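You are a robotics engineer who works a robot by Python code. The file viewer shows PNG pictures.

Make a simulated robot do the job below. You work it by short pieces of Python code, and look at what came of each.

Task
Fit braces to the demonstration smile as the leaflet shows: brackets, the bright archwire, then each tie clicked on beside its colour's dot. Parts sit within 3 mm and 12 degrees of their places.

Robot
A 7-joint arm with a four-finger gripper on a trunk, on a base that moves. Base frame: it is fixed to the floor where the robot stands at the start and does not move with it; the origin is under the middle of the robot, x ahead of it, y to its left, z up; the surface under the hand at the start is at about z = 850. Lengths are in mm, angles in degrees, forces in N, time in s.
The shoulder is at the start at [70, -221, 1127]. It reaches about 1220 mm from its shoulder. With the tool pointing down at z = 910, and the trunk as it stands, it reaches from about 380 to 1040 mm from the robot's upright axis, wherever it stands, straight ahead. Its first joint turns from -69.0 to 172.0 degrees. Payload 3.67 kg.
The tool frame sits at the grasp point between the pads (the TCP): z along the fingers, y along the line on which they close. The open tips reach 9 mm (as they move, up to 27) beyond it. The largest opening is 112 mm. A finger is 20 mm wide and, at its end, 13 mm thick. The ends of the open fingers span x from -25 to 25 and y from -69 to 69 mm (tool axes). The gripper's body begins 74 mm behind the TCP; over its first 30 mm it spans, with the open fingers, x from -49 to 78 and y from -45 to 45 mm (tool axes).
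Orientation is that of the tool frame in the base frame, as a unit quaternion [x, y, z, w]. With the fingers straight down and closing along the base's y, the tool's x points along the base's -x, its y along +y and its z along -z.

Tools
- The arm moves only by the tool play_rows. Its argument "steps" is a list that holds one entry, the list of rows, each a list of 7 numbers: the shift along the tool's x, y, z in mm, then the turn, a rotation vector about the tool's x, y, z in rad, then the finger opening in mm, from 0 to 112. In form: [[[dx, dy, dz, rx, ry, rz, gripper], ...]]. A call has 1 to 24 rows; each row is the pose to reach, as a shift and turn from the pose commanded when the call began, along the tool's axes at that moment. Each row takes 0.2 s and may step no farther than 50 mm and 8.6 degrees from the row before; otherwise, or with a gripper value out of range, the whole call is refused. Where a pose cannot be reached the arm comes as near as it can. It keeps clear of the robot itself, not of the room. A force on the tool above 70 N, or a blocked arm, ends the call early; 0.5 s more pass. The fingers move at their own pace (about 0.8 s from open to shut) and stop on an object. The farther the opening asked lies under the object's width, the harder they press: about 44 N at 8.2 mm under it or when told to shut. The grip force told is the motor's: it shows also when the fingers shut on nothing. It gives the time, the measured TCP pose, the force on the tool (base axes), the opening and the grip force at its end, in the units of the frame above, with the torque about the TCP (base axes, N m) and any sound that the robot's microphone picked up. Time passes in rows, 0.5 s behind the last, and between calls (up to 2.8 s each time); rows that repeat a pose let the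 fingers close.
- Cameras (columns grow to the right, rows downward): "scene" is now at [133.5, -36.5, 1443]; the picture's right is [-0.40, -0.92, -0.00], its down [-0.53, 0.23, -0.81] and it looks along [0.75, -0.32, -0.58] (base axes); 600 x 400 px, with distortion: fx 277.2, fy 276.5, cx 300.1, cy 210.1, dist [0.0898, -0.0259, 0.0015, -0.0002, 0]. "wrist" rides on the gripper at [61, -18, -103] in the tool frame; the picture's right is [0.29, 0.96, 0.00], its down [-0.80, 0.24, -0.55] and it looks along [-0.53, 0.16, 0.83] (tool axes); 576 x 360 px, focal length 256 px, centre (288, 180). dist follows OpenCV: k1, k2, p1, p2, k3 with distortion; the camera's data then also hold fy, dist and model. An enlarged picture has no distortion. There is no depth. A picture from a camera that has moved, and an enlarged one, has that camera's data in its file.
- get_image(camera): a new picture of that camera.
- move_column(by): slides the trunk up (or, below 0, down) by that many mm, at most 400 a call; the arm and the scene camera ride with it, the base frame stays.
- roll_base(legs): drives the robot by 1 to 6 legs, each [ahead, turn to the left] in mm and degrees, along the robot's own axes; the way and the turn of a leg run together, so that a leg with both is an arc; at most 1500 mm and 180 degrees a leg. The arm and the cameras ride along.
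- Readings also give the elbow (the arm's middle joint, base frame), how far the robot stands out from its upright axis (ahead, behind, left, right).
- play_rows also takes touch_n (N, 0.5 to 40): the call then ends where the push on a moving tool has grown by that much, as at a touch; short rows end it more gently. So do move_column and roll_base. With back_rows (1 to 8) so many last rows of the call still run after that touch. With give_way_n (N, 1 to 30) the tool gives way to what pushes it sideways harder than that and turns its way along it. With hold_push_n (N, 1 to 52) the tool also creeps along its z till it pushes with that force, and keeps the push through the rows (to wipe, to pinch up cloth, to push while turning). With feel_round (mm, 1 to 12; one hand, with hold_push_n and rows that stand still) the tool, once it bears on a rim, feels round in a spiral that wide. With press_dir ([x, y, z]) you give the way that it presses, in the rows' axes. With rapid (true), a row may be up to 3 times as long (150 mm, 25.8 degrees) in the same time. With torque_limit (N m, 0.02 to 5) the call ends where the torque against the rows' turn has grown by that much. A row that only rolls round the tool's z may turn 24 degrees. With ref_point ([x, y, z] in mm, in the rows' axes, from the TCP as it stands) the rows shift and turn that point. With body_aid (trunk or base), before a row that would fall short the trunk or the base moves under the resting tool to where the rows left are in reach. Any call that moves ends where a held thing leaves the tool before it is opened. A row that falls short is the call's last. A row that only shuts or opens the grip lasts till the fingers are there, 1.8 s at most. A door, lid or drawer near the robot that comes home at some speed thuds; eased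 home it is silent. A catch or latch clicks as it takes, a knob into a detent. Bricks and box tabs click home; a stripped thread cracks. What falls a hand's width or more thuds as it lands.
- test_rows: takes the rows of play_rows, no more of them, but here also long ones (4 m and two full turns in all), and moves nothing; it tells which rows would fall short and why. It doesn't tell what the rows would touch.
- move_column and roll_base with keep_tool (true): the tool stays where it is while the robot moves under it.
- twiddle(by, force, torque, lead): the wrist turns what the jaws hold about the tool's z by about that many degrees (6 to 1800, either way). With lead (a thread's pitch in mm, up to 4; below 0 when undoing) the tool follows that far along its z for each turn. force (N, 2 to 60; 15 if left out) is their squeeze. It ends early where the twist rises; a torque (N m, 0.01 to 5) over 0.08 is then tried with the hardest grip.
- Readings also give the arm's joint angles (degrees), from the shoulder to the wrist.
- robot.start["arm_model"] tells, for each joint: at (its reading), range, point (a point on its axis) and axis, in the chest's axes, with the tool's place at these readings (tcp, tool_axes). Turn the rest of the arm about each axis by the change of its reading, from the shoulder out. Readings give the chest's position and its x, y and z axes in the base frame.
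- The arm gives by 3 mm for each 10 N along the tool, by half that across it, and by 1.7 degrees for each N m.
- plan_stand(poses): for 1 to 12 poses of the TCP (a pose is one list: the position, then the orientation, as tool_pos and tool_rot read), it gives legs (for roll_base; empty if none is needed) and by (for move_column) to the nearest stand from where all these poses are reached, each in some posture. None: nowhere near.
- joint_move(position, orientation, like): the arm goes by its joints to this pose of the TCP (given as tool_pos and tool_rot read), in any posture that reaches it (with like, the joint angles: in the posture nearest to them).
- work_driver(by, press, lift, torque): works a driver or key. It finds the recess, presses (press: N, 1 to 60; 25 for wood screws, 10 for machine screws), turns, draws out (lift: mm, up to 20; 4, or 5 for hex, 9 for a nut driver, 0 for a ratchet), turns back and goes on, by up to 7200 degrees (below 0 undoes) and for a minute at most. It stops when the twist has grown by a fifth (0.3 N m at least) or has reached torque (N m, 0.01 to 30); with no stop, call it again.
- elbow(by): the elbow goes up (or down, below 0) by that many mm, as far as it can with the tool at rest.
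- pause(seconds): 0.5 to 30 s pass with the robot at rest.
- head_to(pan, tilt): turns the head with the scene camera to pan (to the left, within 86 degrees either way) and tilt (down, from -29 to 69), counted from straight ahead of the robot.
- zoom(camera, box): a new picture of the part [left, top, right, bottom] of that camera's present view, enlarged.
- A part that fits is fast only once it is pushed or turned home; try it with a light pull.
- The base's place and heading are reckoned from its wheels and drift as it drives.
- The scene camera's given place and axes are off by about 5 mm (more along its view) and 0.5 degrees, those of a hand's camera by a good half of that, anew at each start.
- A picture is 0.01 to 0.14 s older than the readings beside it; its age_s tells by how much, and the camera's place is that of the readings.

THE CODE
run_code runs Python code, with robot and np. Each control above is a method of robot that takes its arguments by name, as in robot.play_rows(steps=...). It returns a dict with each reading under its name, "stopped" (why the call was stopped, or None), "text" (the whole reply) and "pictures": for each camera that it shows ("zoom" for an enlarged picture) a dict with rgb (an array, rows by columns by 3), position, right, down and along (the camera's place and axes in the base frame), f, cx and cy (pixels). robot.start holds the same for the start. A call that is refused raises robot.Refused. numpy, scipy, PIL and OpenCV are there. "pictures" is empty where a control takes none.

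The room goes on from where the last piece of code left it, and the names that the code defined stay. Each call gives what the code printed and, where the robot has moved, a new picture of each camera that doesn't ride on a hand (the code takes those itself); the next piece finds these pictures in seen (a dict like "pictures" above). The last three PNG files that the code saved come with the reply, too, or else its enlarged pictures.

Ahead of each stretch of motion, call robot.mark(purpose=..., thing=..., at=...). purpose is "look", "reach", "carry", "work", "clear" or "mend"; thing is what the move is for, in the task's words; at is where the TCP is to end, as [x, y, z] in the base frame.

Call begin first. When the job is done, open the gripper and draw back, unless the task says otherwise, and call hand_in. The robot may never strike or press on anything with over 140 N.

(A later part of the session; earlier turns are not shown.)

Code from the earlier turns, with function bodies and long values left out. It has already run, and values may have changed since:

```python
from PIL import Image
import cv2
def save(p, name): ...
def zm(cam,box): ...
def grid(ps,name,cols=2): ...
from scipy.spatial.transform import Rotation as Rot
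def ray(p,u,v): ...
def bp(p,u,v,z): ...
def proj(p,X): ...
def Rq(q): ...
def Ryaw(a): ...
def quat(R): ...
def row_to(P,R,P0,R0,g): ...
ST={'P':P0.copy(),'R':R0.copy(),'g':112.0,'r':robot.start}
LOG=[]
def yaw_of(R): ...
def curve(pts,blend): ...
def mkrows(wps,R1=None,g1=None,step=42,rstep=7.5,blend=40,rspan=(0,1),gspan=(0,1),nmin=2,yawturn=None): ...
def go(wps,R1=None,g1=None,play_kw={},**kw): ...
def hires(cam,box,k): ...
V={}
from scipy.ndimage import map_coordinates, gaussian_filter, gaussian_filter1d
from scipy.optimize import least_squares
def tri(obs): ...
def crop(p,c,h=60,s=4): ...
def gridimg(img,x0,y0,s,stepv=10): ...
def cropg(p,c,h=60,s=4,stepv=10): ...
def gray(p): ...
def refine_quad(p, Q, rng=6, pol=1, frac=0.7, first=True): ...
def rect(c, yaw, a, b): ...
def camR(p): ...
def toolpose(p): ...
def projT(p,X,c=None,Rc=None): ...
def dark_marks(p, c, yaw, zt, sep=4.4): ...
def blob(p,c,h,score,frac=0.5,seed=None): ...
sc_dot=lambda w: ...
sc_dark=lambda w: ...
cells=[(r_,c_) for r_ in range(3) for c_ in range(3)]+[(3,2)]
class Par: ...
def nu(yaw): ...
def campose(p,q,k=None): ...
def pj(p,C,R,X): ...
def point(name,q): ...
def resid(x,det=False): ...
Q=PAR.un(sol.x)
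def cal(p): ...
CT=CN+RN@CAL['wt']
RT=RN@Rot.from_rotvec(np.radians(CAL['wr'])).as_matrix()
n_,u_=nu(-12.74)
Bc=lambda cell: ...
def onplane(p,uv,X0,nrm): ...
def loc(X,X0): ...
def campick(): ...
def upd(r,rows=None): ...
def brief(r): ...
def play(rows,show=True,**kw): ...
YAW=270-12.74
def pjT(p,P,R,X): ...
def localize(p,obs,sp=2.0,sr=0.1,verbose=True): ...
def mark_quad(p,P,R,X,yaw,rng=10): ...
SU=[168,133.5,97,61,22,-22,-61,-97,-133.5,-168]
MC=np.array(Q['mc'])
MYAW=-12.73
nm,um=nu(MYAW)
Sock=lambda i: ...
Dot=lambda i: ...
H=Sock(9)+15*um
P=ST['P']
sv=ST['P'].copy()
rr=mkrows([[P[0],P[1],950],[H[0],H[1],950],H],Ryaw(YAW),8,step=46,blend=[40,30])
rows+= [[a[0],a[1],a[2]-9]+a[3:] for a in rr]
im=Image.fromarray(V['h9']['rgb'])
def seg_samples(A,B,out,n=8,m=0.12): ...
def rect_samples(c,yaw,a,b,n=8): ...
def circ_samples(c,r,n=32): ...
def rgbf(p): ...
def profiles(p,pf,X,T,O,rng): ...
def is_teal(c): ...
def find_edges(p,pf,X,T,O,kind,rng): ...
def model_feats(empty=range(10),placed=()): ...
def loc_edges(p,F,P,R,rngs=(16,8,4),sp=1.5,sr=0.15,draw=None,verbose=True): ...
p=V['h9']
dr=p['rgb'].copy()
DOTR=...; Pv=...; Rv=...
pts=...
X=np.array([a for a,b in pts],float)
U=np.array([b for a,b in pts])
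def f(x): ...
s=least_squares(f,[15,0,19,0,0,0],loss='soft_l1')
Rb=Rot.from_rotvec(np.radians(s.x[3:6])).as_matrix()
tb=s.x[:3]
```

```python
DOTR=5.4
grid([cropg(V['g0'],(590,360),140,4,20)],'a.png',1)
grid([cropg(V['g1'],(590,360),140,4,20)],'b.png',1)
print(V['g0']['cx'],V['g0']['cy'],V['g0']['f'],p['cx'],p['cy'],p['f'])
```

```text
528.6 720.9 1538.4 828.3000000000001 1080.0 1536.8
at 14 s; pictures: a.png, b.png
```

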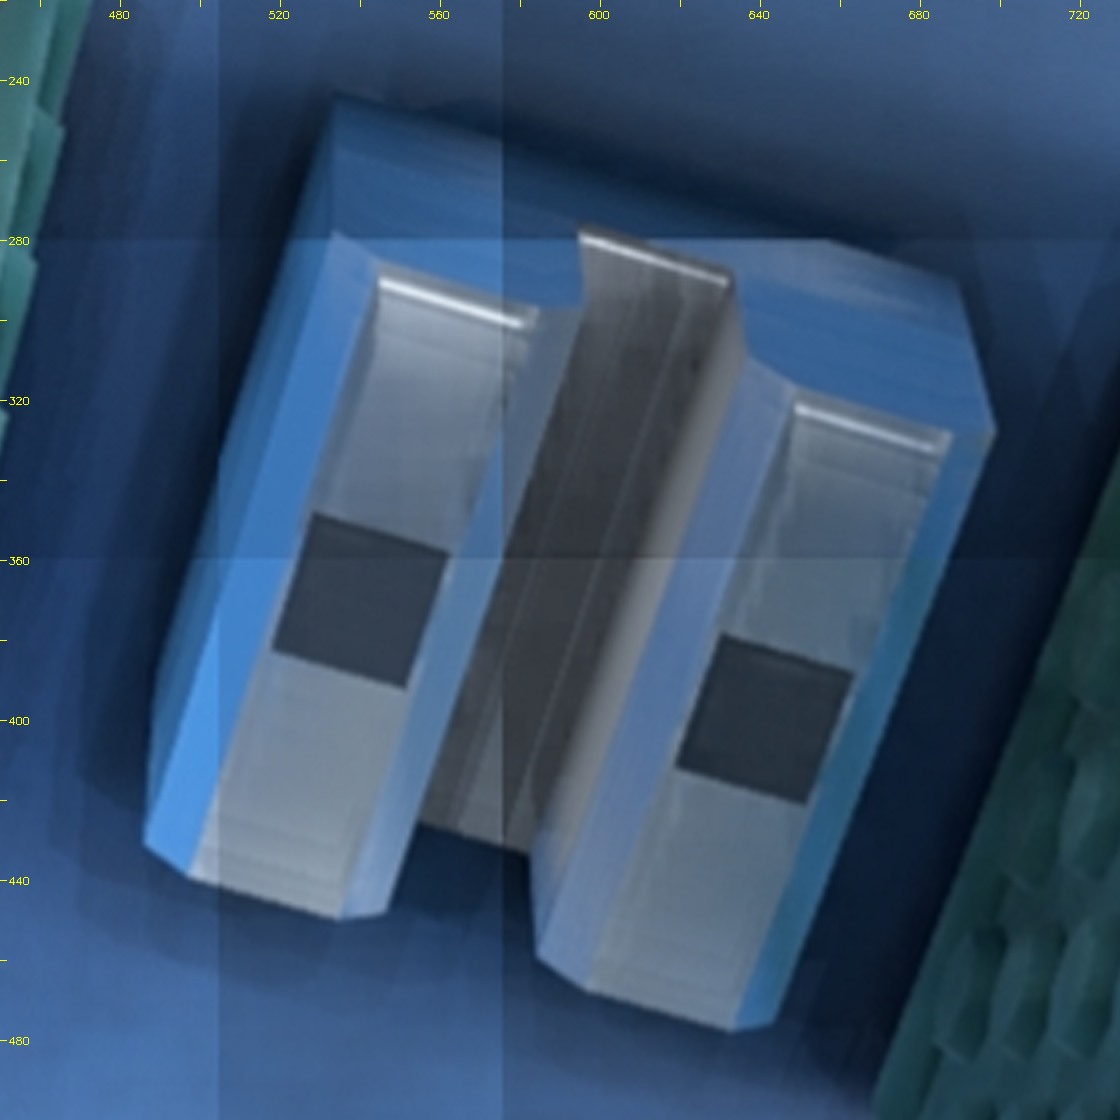

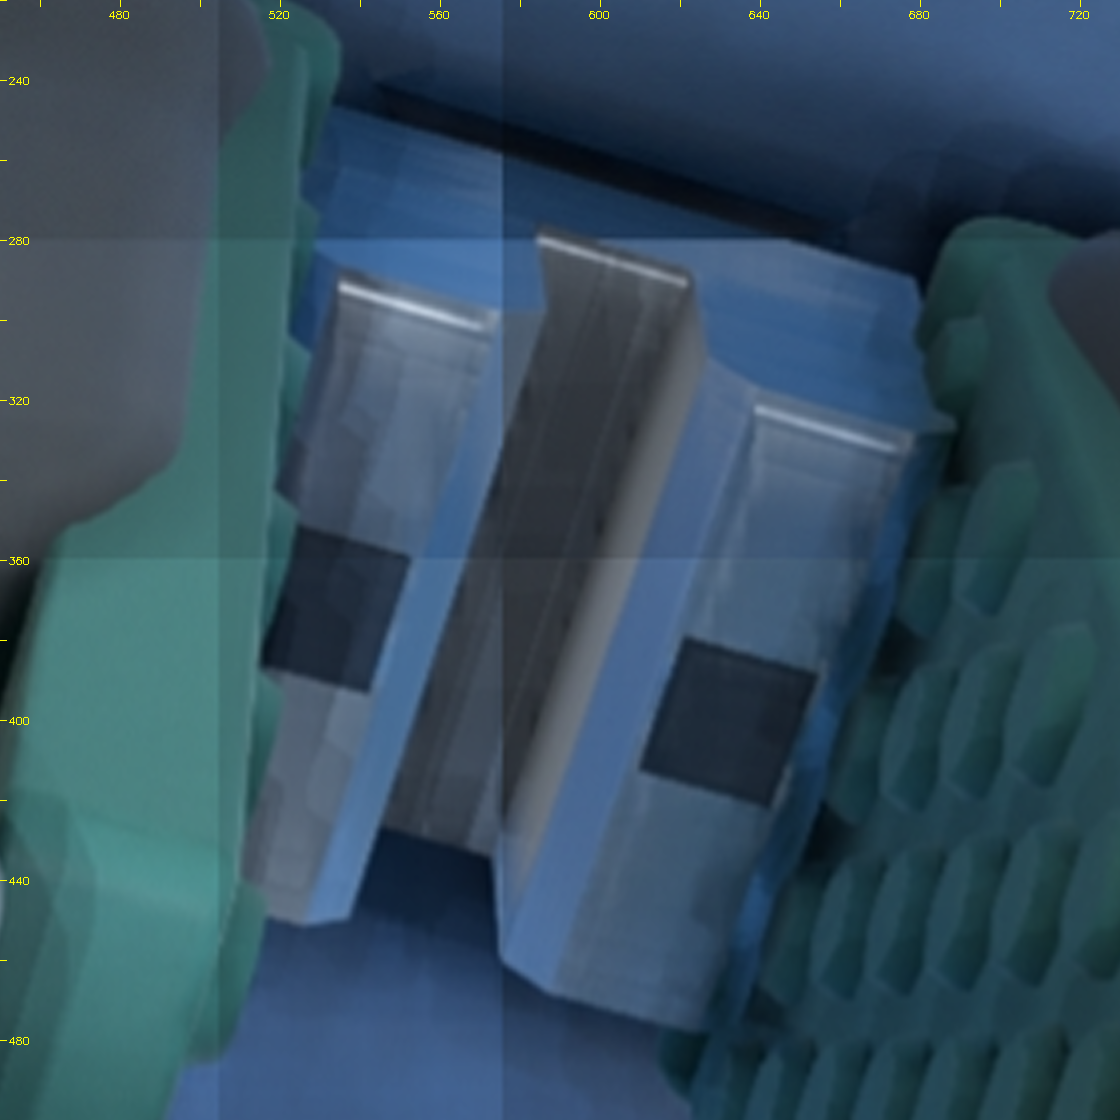

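```python
def bpT(p,uv,z):
    d=RT@np.array([(uv[0]-p['cx'])/p['f'],(uv[1]-p['cy'])/p['f'],1]); return CT+d*(z-CT[2])/d[2]
m0=bpT(V['g0'],(640.8,399.8),19.12); m1=bpT(p,(931.75,760.1),19.12); print(m0,m1)
tb=np.array([15.73,0.84,19.12])+m1-m0; print('bracket',tb)
for h in (6,7,8): print(h,[bpT(p,uv,tb[2]+10+h)-tb for uv in ((853,607),(925,628))])
Pv,Rv=loc_edges(p,model_feats(range(9)),ST['P'],ST['R'])
st=Rv.T@(Sock(9)-Pv); print('socket',st)
d=st-tb; dz=st[2]-(tb[2]+17.5)-2.0
print(d,dz)
r=play([[d[0]*0.6,d[1]*0.6,dz*0.45,0,0,0,8],[d[0],d[1],dz*0.85,0,0,0,8],[d[0],d[1],dz,0,0,0,8]])
V['h9b']=p=hires('wrist',[150,0,400,280],6); dr=p['rgb'].copy()
Pv,Rv=loc_edges(p,model_feats(range(9)),ST['P'],ST['R'],draw=dr)
print('socket',Rv.T@(Sock(9)-Pv))
Image.fromarray(dr[400:1680,400:1100]).save('a.png')
grid([cropg(p,(890,720),140,4,20)],'b.png',1)
```

```text
[15.73  5.17 19.12] [15.45  4.52 19.12]
bracket [15.45  0.18 19.12]
6 [array([ 5.68, -4.01, 16.  ]), array([ 5.75,  2.67, 16.  ])]
7 [array([ 5.4 , -3.91, 17.  ]), array([ 5.47,  2.81, 17.  ])]
8 [array([ 5.12, -3.81, 18.  ]), array([ 5.19,  2.96, 18.  ])]
vis-prior [ 0.7  -0.95 -0.08  0.    0.35  0.19] feats [('s', 25), ('s', 28), ('s', 19), ('s', 13), ('d', 5), ('d', 32)] mad 0.29 inl 0.99 sd [0.25 0.04 0.15 0.07 0.27 0.02]
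socket [14.16  0.65 46.68]
[-1.29  0.47 27.56] 8.05582490014553
t 14.9 cmd [ 627.   -357.65  917.94] cam-cmd [1.24 1.07 0.62] read-cmd [-0.3  -0.05 -2.34] yaw 257.26/257.44 tilt [-0.  0.] [-0.03 -0.13] 
   F [0.4, 0.8, -0.2] T [0.01, -0.01, 0.02] open 14.2 gf 28.6 stop None []
vis-prior [ 0.52 -0.47 -0.74 -0.    0.26  0.2 ] feats [('s', 9), ('s', 32), ('s', 18), ('s', 11), ('d', 10), ('d', 32)] mad 0.34 inl 0.99 sd [0.18 0.04 0.14 0.07 0.23 0.03]
socket [15.91  0.03 37.95]
at 15 s; pictures: scene, a.png, b.png
```

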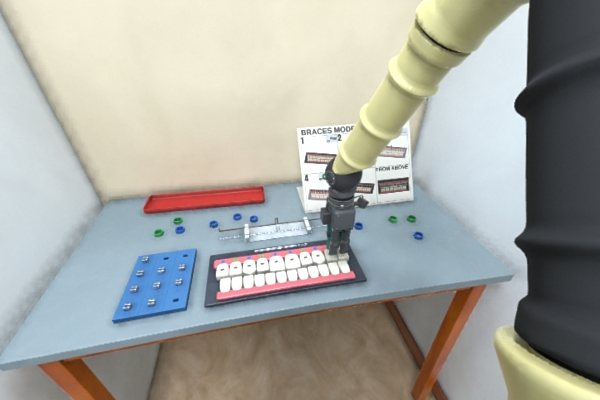

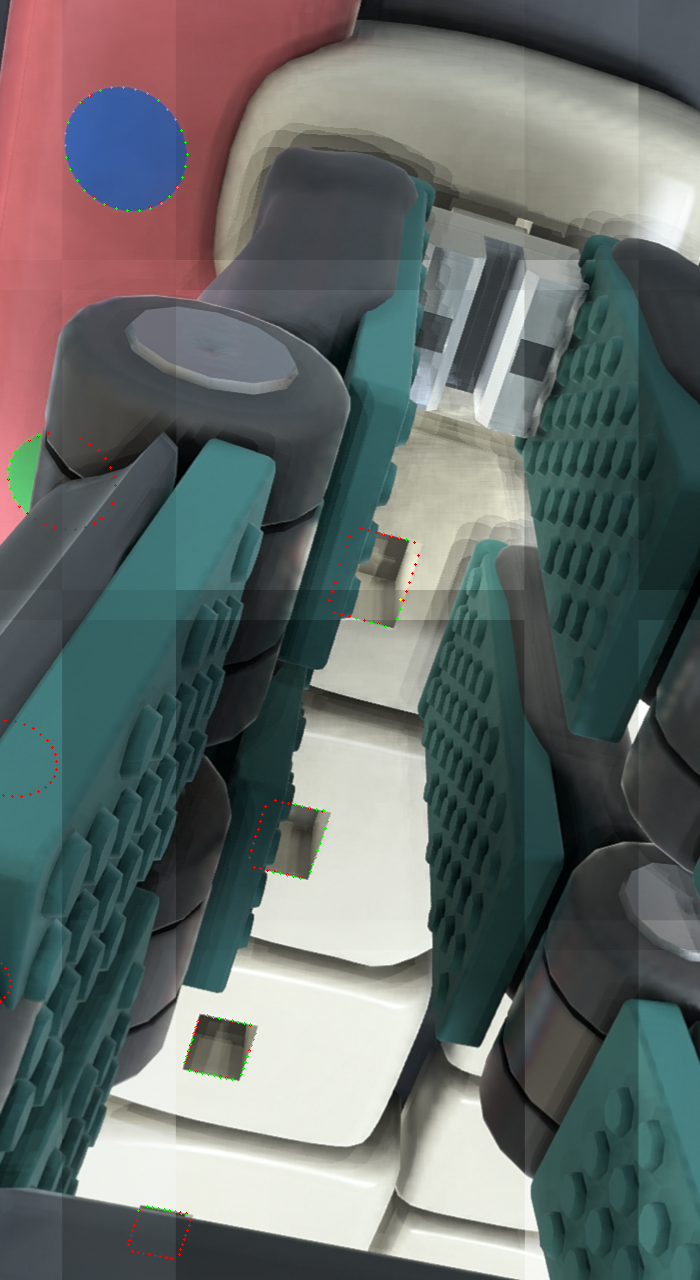

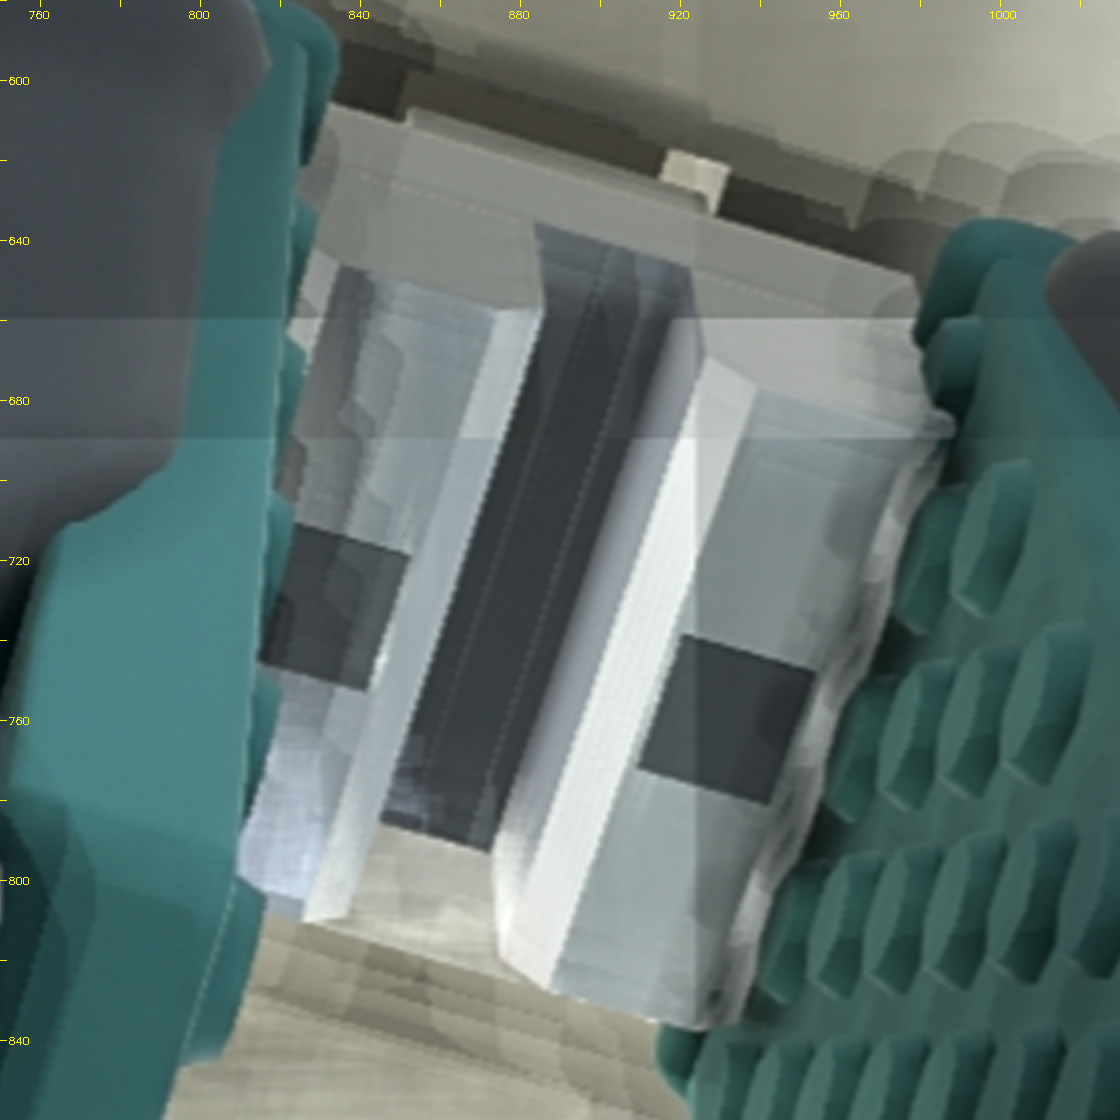

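```python
print('g0 base',[bpT(V['g0'],uv,29.12) for uv in ((534,243),(689,290))],'g0 chamfer',[bpT(V['g0'],uv,20.12) for uv in ((533,277),(699,328),(486,431),(643,475.5))])
print('peg',bpT(p,(925,628),37.1),'sock',bpT(p,(933,622),37.95))
robot.mark(purpose='work',thing='press the bracket into its socket',at=(ST['P']-[0,0,9]).tolist())
r=play([[0.3,0.25,0.5,0,0,0,8],[0.3,0.25,3,0,0,0,8],[0.3,0.25,6,0,0,0,8],[0.3,0.25,9,0,0,0,8],[0.3,0.25,11.5,0,0,0,8]],touch_n=6)
V['h9c']=p=hires('wrist',[150,0,400,280],6); dr=p['rgb'].copy()
Pv,Rv=loc_edges(p,model_feats(range(9)),ST['P'],ST['R'],draw=dr)
print('socket',Rv.T@(Sock(9)-Pv),Pv)
grid([cropg(p,(890,720),140,4,20)],'b.png',1)
```

```text
g0 base [array([22.68, -6.08, 29.12]), array([22.68,  7.76, 29.12])] g0 chamfer [array([22.59, -6.16, 20.12]), array([22.49,  7.86, 20.12]), array([ 9.01, -6.16, 20.12]), array([ 8.99,  7.76, 20.12])]
peg [20.65  3.14 37.1 ] sock [21.14  3.79 37.95]
t 16.7 cmd [ 627.34 -357.56  909.22] cam-cmd [0. 0. 0.] read-cmd [-0.84 -1.14 -1.62] yaw 257.37/257.37 tilt [-0.02 -0.07] [-0.02 -0.07] 
   F [0.4, -0.3, -0.1] T [0.02, 0.03, 0.01] open 14.2 gf 28.4 stop stopped in row 5: the force on the tool changed by as much as was asked; the commanded pose now lies on the row's line, as far along as the tool got ['heard: snap', "stopped in row 5: the force on the tool changed by as much as was asked; the commanded pose now lies on the row's line, as far along as the tool got"]
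vis-prior [ 0.07 -0.83 -0.68  0.13  0.21  0.18] feats [('s', 32), ('s', 20), ('s', 17), ('d', 10), ('d', 32)] mad 0.37 inl 0.98 sd [0.15 0.04 0.17 0.09 0.23 0.04]
socket [15.66  0.05 29.27] [ 627.41 -358.39  908.55]
at 17 s; pictures: scene, b.png
```

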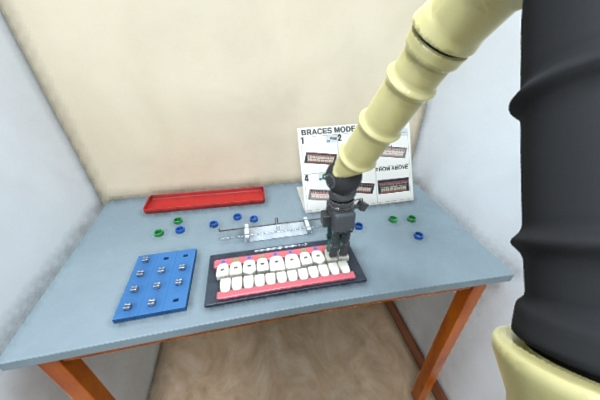

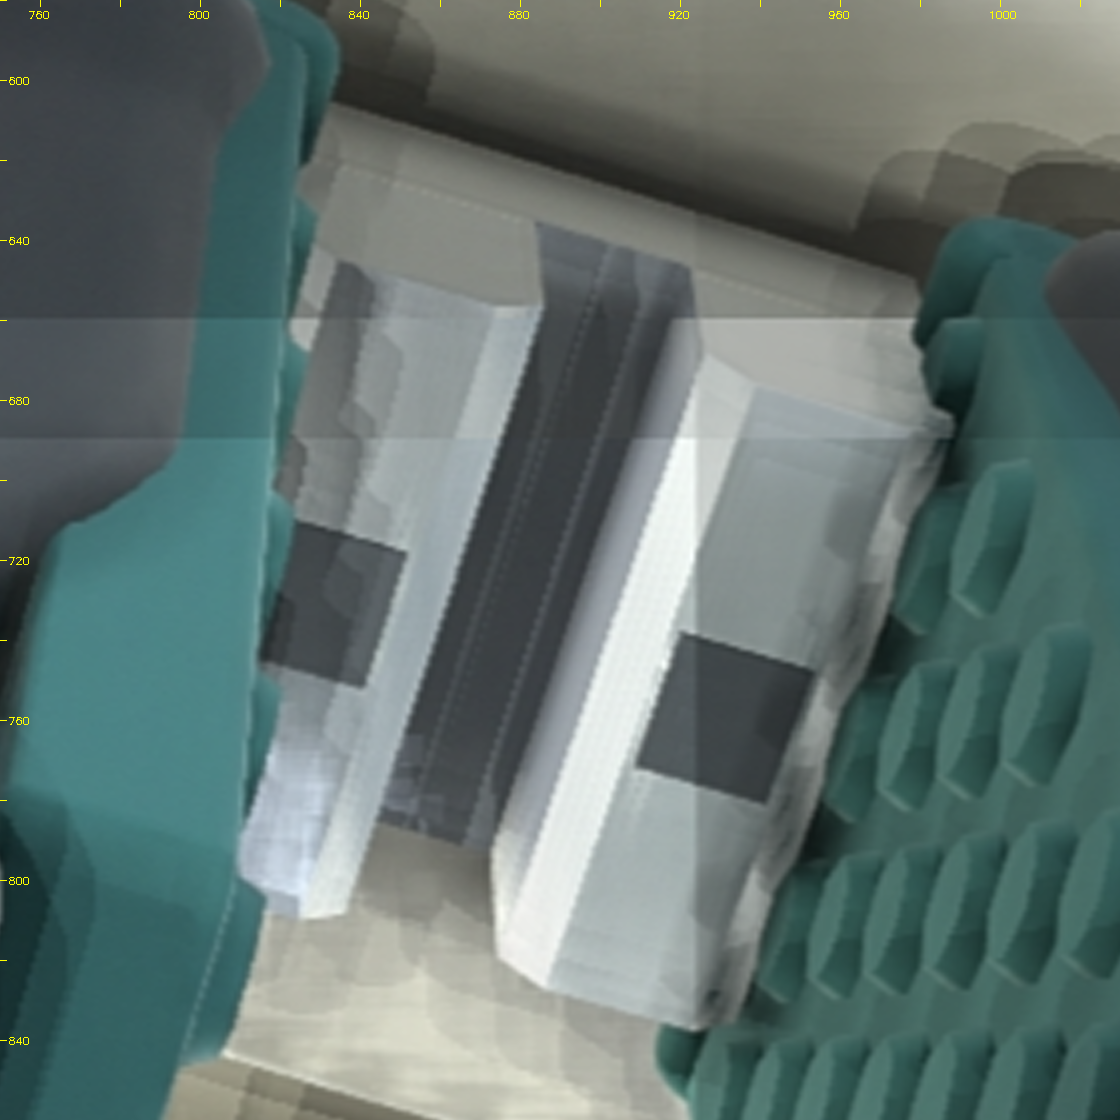

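```python
def upd(r,rows=None):
    ST['r']=r; w=campick(); Pm,Rm=toolpose(w); ST['Pm']=Pm; ST['Rm']=Rm
    if rows is not None and not r['stopped']:
        l=np.array(rows[-1])
    else:
        A=np.array([[0]*6]+[x[:6] for x in rows],float); q=ST['R'].T@((Pm+np.array(r['tool_pos'])+[0,0,1.0])/2-ST['P']); best=None
        for a,b in zip(A[:-1],A[1:]):
            dd=b[:3]-a[:3]; t=np.clip((q-a[:3])@dd/max(dd@dd,1e-9),0,1); c=a+t*(b-a); e=np.linalg.norm(c[:3]-q)
            if best is None or e<best[0]: best=(e,c)
        l=best[1]
    ST['P']=ST['P']+ST['R']@l[:3]; ST['R']=ST['R']@Rot.from_rotvec(l[3:6]).as_matrix()
    d={k:v for k,v in r.items() if k!='pictures'}; d.update(Pc=ST['P'].copy(),Rc=ST['R'].copy(),Pm=Pm,Rm=Rm); LOG.append(d)
    return r
def brief(r):
    extra=[l for l in r['text'].split('\n') if not l.startswith(('stopped in','clock','tool_','contact_force','ft_torque','opening','grip_force','joint angles','elbow','trunk','robot x','stands','chest','head pan','joints allow'))]
    print('t',r['clock'],'cmd',ST['P'],'cam-cmd',ST['Pm']-ST['P'],'read-cmd',np.array(r['tool_pos'])-ST['P'],'yaw %.2f/%.2f'%(yaw_of(ST['R']),yaw_of(ST['Rm'])),'\n   F',r['contact_force'],'T',r['ft_torque'],'open',r['opening'],'gf',r['grip_force'],'stop',r['stopped'] and r['stopped'][:70],extra)
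ST['R']=LOG[-2]['Rc'].copy(); ST['P']=LOG[-2]['Pc']+ST['R']@np.array([0.3,0.25,8.9])
robot.mark(purpose='work',thing='light pull on the bracket',at=(ST['P']+[0,0,1.2]).tolist())
r=play([[0,0,-1.2,0,0,0,8]]*3)
p=hires('wrist',[150,0,400,280],6)
Pv,Rv=loc_edges(p,model_feats(range(9)),ST['P'],ST['R'])
print('socket',Rv.T@(Sock(9)-Pv),Pv)
print(r.keys())
```

```text
t 17.4 cmd [ 626.69 -357.88  910.24] cam-cmd [0.72 1.01 0.81] read-cmd [ 1.21  0.08 -0.34] yaw 257.26/257.43 
   F [0.3, 0.5, 0.0] T [0.03, 0.0, 0.0] open 14.2 gf 28.5 stop None ['mean force: [-0.19, 0.65, -0.17]', 'heard: pop']
vis-prior [ 0.86 -0.82  0.19  0.02  0.21  0.25] feats [('s', 32), ('s', 21), ('s', 17), ('d', 9), ('d', 32)] mad 0.36 inl 0.99 sd [0.16 0.04 0.14 0.08 0.24 0.03]
socket [15.37  0.25 31.17] [ 627.55 -358.7   910.44]
dict_keys(['stopped', 'text', 'clock', 'tool_pos', 'tool_rot', 'contact_force', 'mean force', 'ft_torque', 'opening', 'grip_force', 'joint angles', 'elbow', "joints allow a turn about the tool's z of", 'trunk travel left (down, up)', 'robot x, y, heading', 'stands out', 'chest position', 'chest axes', 'head pan, tilt', 'heard', 'pictures'])
at 17 s; pictures: scene, 264_zoom.png, 265_zoom.png, 266_zoom.png
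```

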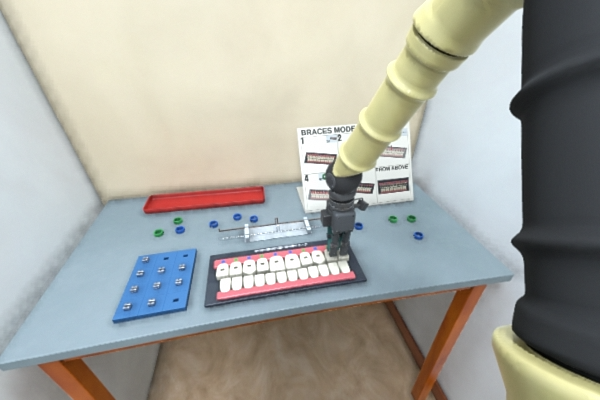

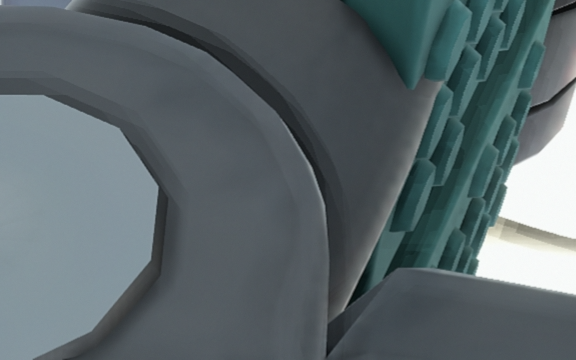

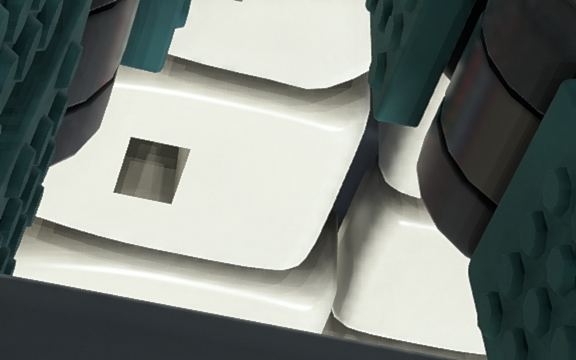

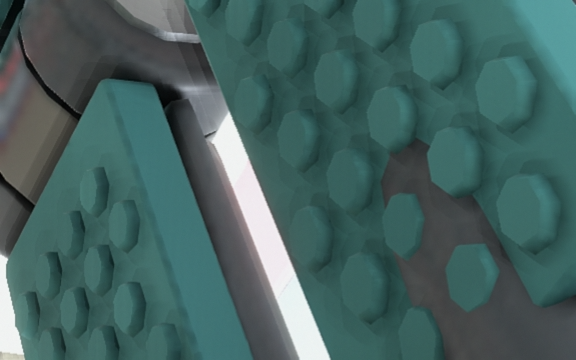

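```python
robot.mark(purpose='mend',thing='lift the bracket clear and press it home again',at=(ST['P']+[0,0,7.5]).tolist())
r=play([[0,0,-2.5,0,0,0,8],[0,0,-5.5,0,0,0,8],[0,0,-7.5,0,0,0,8]])
p=hires('wrist',[150,0,400,280],6)
Pv,Rv=loc_edges(p,model_feats(range(9)),ST['P'],ST['R'])
print('socket',Rv.T@(Sock(9)-Pv),Pv)
grid([cropg(p,(890,720),140,4,20)],'b.png',1)
```

```text
t 18.3 cmd [ 626.69 -357.88  917.74] cam-cmd [ 0.92 -0.7  -1.35] read-cmd [-0.49 -0.62 -1.24] yaw 257.26/257.42 
   F [-0.3, 0.4, -0.2] T [-0.02, -0.05, 0.02] open 14.2 gf 28.6 stop None []
vis-prior [ 0.49 -1.34 -1.06  0.09  0.06  0.24] feats [('s', 8), ('s', 32), ('s', 18), ('s', 14), ('d', 10), ('d', 32)] mad 0.40 inl 0.92 sd [0.12 0.04 0.16 0.09 0.14 0.03]
socket [14.84  0.07 37.39] [ 627.19 -359.23  916.68]
at 18 s; pictures: scene, b.png
```

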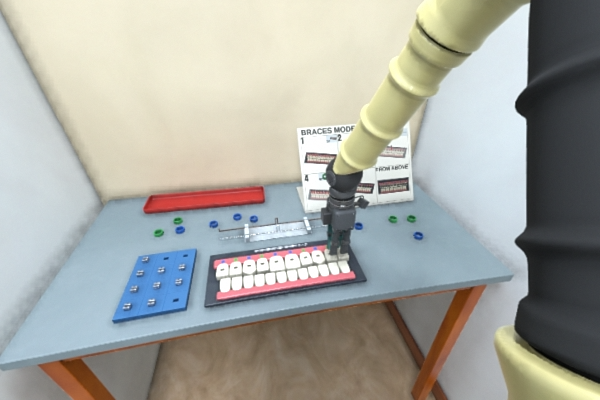

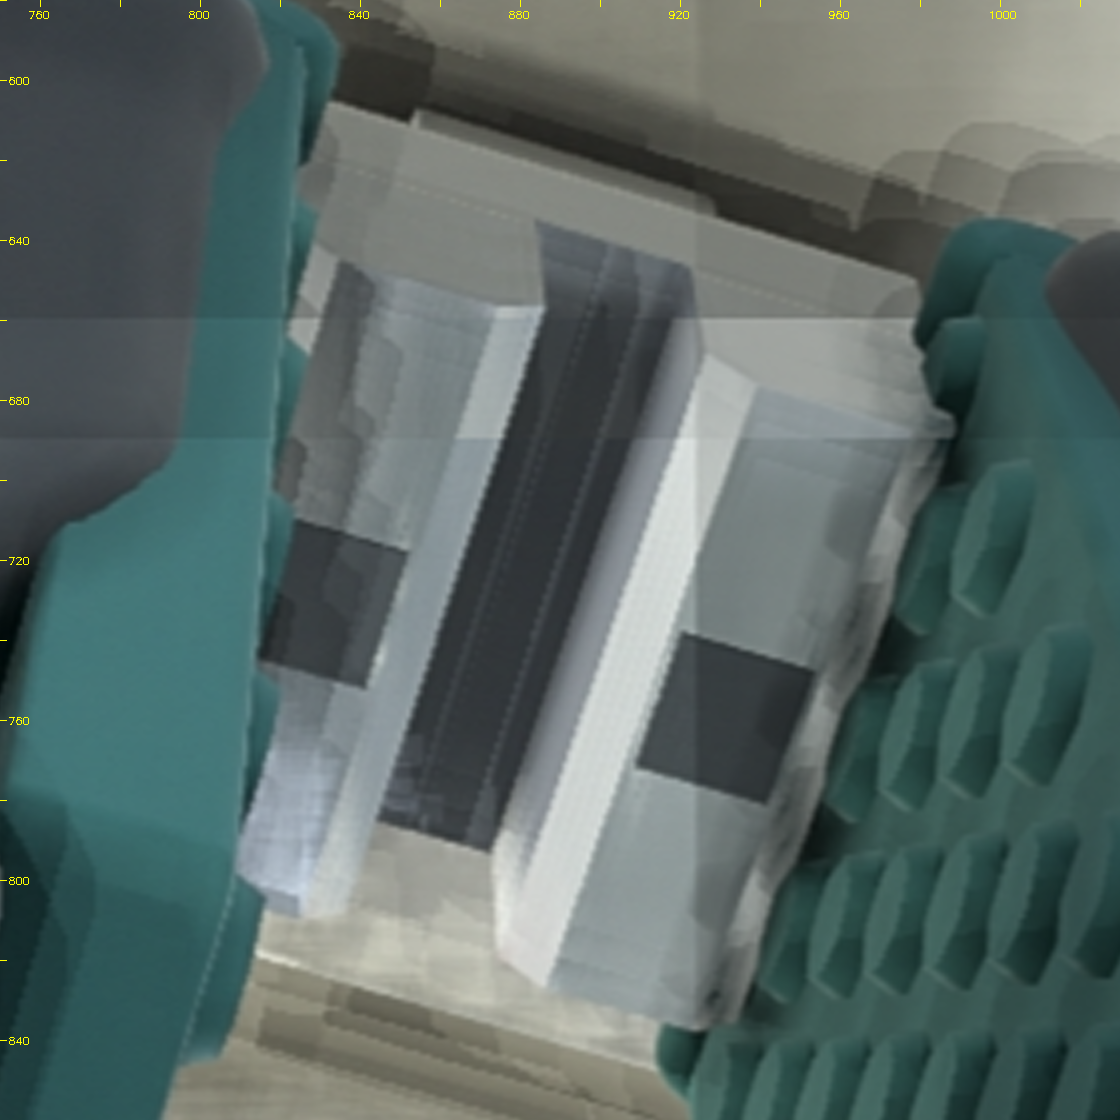

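```python
robot.mark(purpose='work',thing='press the bracket into its socket',at=(ST['P']-[0,0,8.3]).tolist())
r=play([[-0.4,0,1,0,0,0,8],[-0.4,0,4,0,0,0,8],[-0.4,0,7,0,0,0,8],[-0.4,0,9,0,0,0,8],[-0.4,0,10.5,0,0,0,8],[-0.4,0,12,0,0,0,8],[-0.4,0,13,0,0,0,8]],touch_n=12)
print(r['text'])
p=hires('wrist',[150,0,400,280],6)
Pv,Rv=loc_edges(p,model_feats(range(9)),ST['P'],ST['R'])
print('socket',Rv.T@(Sock(9)-Pv),Pv)
grid([cropg(p,(890,720),140,4,20)],'b.png',1)
```

```text
t 19.8 cmd [ 626.78 -357.49  904.74] cam-cmd [1.87 0.77 3.88] read-cmd [-1.58 -0.51  2.46] yaw 257.26/257.40 
   F [0.7, -3.4, 9.5] T [-0.19, 0.06, -0.01] open 14.2 gf 28.5 stop None ['heard: snap']
clock: 19.8
tool_pos: [625.2, -358.0, 907.2]
tool_rot: [-0.625, 0.781, -0.003, -0.002]
contact_force: [0.7, -3.4, 9.5]
ft_torque: [-0.19, 0.06, -0.01]
opening: 14.2
grip_force: 28.5
joint angles: [148.3, 17.8, -4.6, 118.8, -26.8, -29.9, -67.3]
elbow: [359.0, -383.2, 1529.7]
joints allow a turn about the tool's z of: [190.0, -140.0]
trunk travel left (down, up): [-576.0, 264.0]
robot x, y, heading: [2.3, -3.8, 0.2]
stands out: [688.0, 280.0, 300.0, 458.0]
chest position: [-0.5, 0.1, 1128.0]
chest axes: [[1.0, -0.0002, 0.0003], [0.0002, 1.0, 0.0002], [-0.0003, -0.0002, 1.0]]
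head pan, tilt: [-23.3, 35.5]
heard: snap
vis-prior [ 0.67 -0.74  3.61 -0.19  0.2   0.3 ] feats [('s', 32), ('s', 20), ('s', 18), ('d', 10), ('d', 32)] mad 0.39 inl 0.99 sd [0.16 0.04 0.16 0.09 0.25 0.04]
socket [15.71  0.09 29.14] [ 627.45 -358.23  908.35]
at 20 s; pictures: scene, b.png
```

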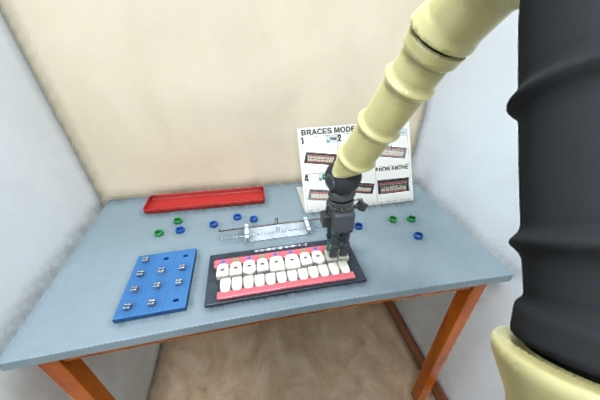

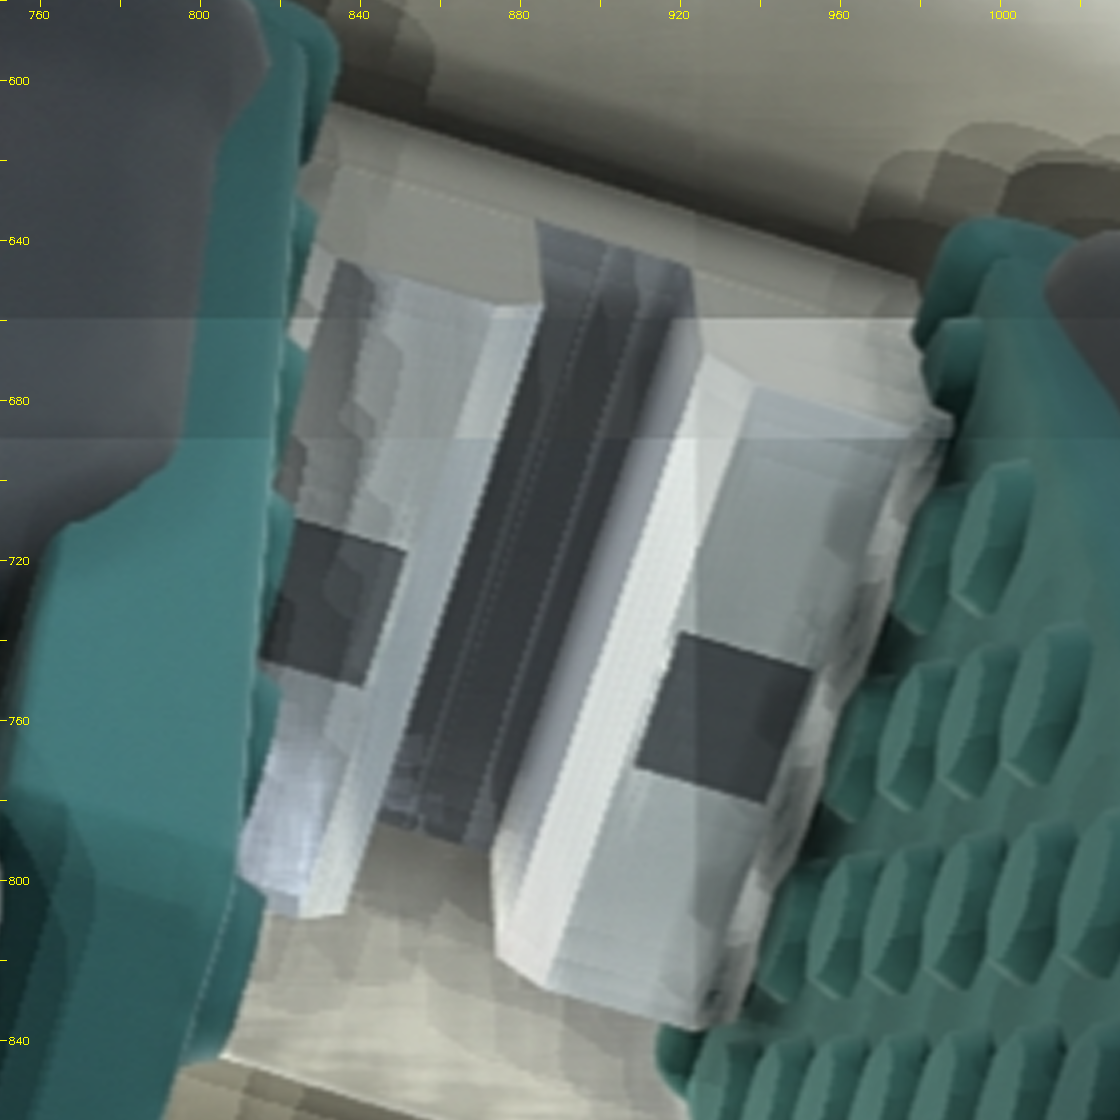

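```python
robot.mark(purpose='work',thing='light pull on the bracket',at=(ST['P']+[0,0,4.2]).tolist())
r=play([[0,0,-z,0,0,0,8] for z in (1.8,2.9,3.4,3.7,3.9,4.1,4.3,4.5,4.7)],touch_n=11)
print(r['stopped'])
p=hires('wrist',[150,0,400,280],6)
Pv,Rv=loc_edges(p,model_feats(range(9)),ST['P'],ST['R'])
print('socket',Rv.T@(Sock(9)-Pv),Pv)
grid([cropg(p,(890,720),140,2,20)],'b.png',1)
```

```text
t 21.8 cmd [ 626.78 -357.49  909.44] cam-cmd [ 0.85 -0.66 -0.76] read-cmd [-1.48 -0.71 -2.14] yaw 257.26/257.32 
   F [-0.9, 2.5, -5.0] T [0.08, 0.0, -0.02] open 14.2 gf 28.5 stop None []
None
vis-prior [ 0.64 -0.94 -0.91  0.11  0.19  0.3 ] feats [('s', 32), ('s', 20), ('s', 17), ('d', 10), ('d', 32)] mad 0.38 inl 0.98 sd [0.15 0.04 0.16 0.09 0.24 0.04]
socket [15.65  0.08 29.25] [ 627.42 -358.43  908.54]
at 22 s; pictures: scene, b.png
```

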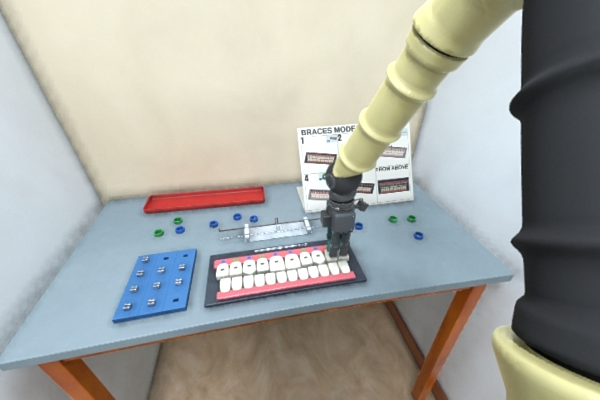

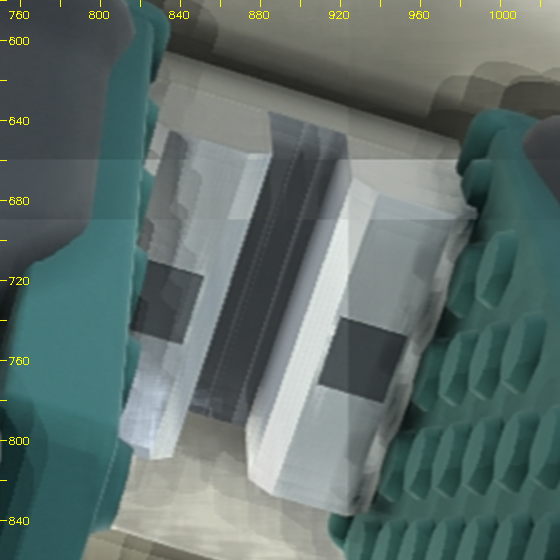

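```python
TRAY=[c for c in cells if c!=(0,0)]
PLACED=[9]
OFFT=np.array([0.4,0.0,0.1])   # vis - cmd at the tray
OFFM=np.array([0.65,-0.85,-0.3])
def tray_feats():
    return [('mark',rect_samples(Bc(c)+s*4.33*n_,-12.74,3,2.95,5)) for c in TRAY for s in (1,-1)]
def shift_rows(rr,d): return [[a[0]+d[0],a[1]+d[1],a[2]+d[2]]+a[3:] for a in rr]
def chain(pre,wps,R1,g1,**kw):
    # pre: explicit rows without turn, then a smooth path from their end
    sv,sg=ST['P'].copy(),ST['g']; d=np.array(pre[-1][:3]); ST['P']=sv+ST['R']@d; ST['g']=pre[-1][6]
    try: rr=mkrows(wps,R1,g1,**kw)
    finally: ST['P']=sv; ST['g']=sg
    return [list(map(float,a)) for a in pre]+shift_rows(rr,d)
def fetch(cell):
    T=Bc(cell)+15*u_; T[2]=894.1; T=T-OFFT; P=ST['P']
    robot.mark(purpose='clear',thing='fitted bracket',at=[P[0],P[1],P[2]+14])
    play([[0,0,0,0,0,0,25],[0,0,-4,0,0,0,26],[0,0,-13,0,0,0,26]],show=False) if False else None
    robot.mark(purpose='reach',thing='next bracket',at=T.tolist())
    rows=chain([[0,0,0,0,0,0,25],[0,0,-4,0,0,0,26]],[[P[0],P[1],942],[T[0],T[1],936],T],Ryaw(YAW),25,step=46,blend=[22,26])
    r=play(rows)
    p=hires('wrist',[200,60,380,260],6); dr=p['rgb'].copy()
    Pv,Rv=loc_edges(p,tray_feats(),ST['P']+OFFT,ST['R'],rngs=(14,8,4),draw=dr)
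    tb=Rv.T@(Bc(cell)-Pv); print('bracket in tool',tb,'vis-cmd',Pv-ST['P'])
    Image.fromarray(dr[:1000,150:950]).save('a.png')
    V['last']=p
    return tb
tb=fetch((1,0))
```

```text
t 26.5 cmd [714.24  78.38 894.  ] cam-cmd [1.24 1.46 1.06] read-cmd [-0.54 -0.18 -0.2 ] yaw 257.26/257.33 
   F [-0.7, 0.4, -0.8] T [-0.01, 0.05, -0.02] open 25.2 gf 0.1 stop None ['heard: pop']
vis-prior [-0.6  -0.14  0.41  0.04 -0.01  0.11] feats [('m', 20), ('m', 19), ('m', 20), ('m', 20), ('m', 13)] mad 0.29 inl 1.00 sd [0.05 0.07 0.2  0.11 0.14 0.03]
bracket in tool [14.75 -0.53 19.54] vis-cmd [-0.2  -0.14  0.51]
at 27 s; pictures: scene, a.png
```

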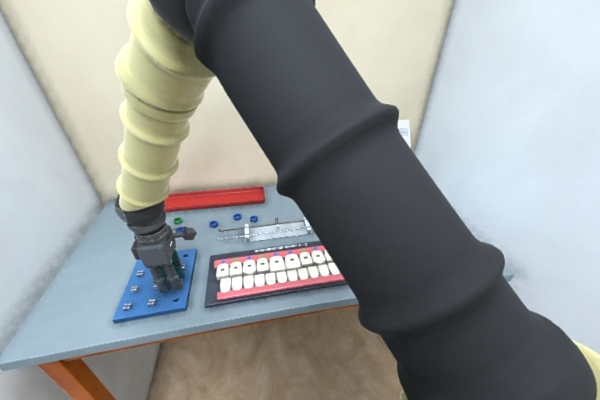

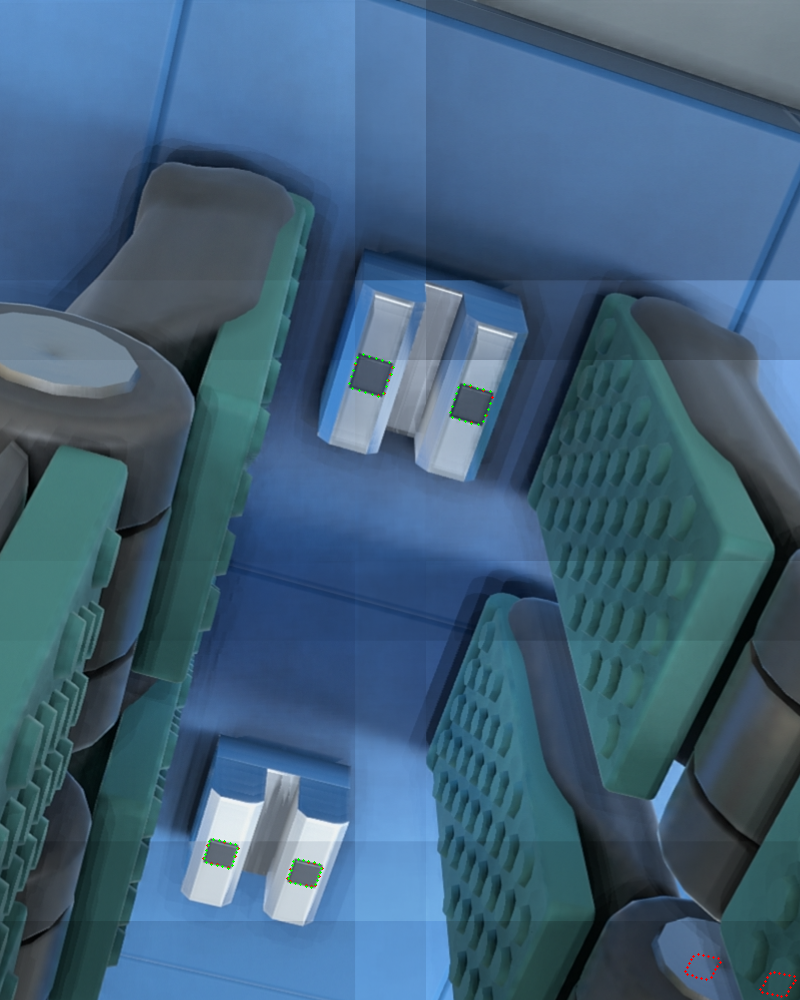

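```python
MK0=bpT(V['g0'],(640.8,399.8),19.12)-np.array([15.73,0.84,19.12])
def held_bracket(p,tb):
    # bracket top centre in the tool frame from its marks, height known from the grasp
    x=np.array([tb[0],0.1])
    for rng in (12,6,3):
        E=[]
        for s in (1,-1):
            X,T,O=rect_samples(np.array([0,s*4.33,0.]),0,2.95,3.0,6)
            pf=lambda Y:pj(p,CT,RT,Y+np.array([x[0],x[1],tb[2]]))
            E+=find_edges(p,pf,X,T,O,'mark',rng)
        X,N,U=[np.array(a) for a in zip(*E)]
        s=least_squares(lambda y:((pj(p,CT,RT,X+np.array([y[0],y[1],tb[2]]))-U)*N).sum(1),x,loss='cauchy',f_scale=max(1,rng/4)); x=s.x
    print('held',x,len(E),'mad %.2f'%np.median(np.abs(s.fun)))
    return np.array([x[0],x[1],tb[2]])
def look_socket(i,tb,placed=None):
    placed=PLACED if placed is None else placed
    p=hires('wrist',[150,0,400,280],6); dr=p['rgb'].copy(); V['last']=p
    F=model_feats([k for k in range(10) if k not in PLACED and k!=i],placed)
    Pv,Rv=loc_edges(p,F,ST['P']+OFFM,ST['R'],draw=dr)
    st=Rv.T@(Sock(i)-Pv); hb=held_bracket(p,tb)
    print('socket',st,'bracket',hb,'diff',st-hb,'vis-cmd',Pv-ST['P'])
    c=cropg(p,(890,720),140,3,20)
    for Qd,col in ((pj(p,CT,RT,rect(st,0,7.4,10.4)),(255,0,0)),(pj(p,CT,RT,rect(hb+[0,0,18],0,6.8,9.8)),(0,255,255))):
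        for q in (Qd-[750,580])*3: cv2.circle(c,tuple(np.round(q).astype(int)),2,col,-1)
    a=cv2.resize(dr[:1400,300:1200],(540,840),interpolation=cv2.INTER_AREA)
    Image.fromarray(np.concatenate([a,c],1)).save('b.png')
    return st,hb,Pv
def carry(cell,i,tb,gap=2.5):
    dy=tb[1]-0.1
    H=Sock(i)+tb[0]*um-0.1*(-nm); H[2]=MC[2]+tb[2]+18+gap; H=H-OFFM; P=ST['P']
    robot.mark(purpose='carry',thing='bracket to tooth %d'%(i+1),at=(H-[0,0,8+gap]).tolist())
    pre=[[0,dy,0,0,0,0,19],[0,dy,0,0,0,0,8],[0,dy,-3,0,0,0,8],[0,dy,-9,0,0,0,8]]
    rows=chain(pre,[[P[0],P[1],942],[H[0],H[1],940],H],Ryaw(YAW),8,step=46,blend=[25,18])
    r=play(rows); TRAY.remove(cell)
    return look_socket(i,tb)
print(held_bracket(V['h9b'],np.array([15.45,0,19.12])))
st,hb,Pv=carry((1,0),8,tb)
```

```text
held [15.44  0.15] 39 mad 0.39
[15.44  0.15 19.12]
t 31.7 cmd [ 634.17 -324.77  919.61] cam-cmd [-0.88  1.17  3.14] read-cmd [-0.37  1.87  1.19] yaw 257.26/257.25 
   F [0.8, -0.2, 0.6] T [0.04, -0.01, 0.0] open 14.0 gf 28.7 stop None []
vis-prior [ 3.74 -1.12  6.12  2.55  6.03  0.21] feats [('s', 11), ('s', 5), ('d', 11), ('d', 32), ('d', 32), ('m', 10), ('m', 7)] mad 0.54 inl 0.82 sd [0.26 0.06 0.19 0.08 0.32 0.04]
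held [14.24  0.09] 38 mad 0.54
socket [15.41 -1.14 46.02] bracket [14.24  0.09 19.54] diff [ 1.17 -1.24 26.48] vis-cmd [ 4.39 -1.97  5.82]
at 32 s; pictures: scene, b.png
```

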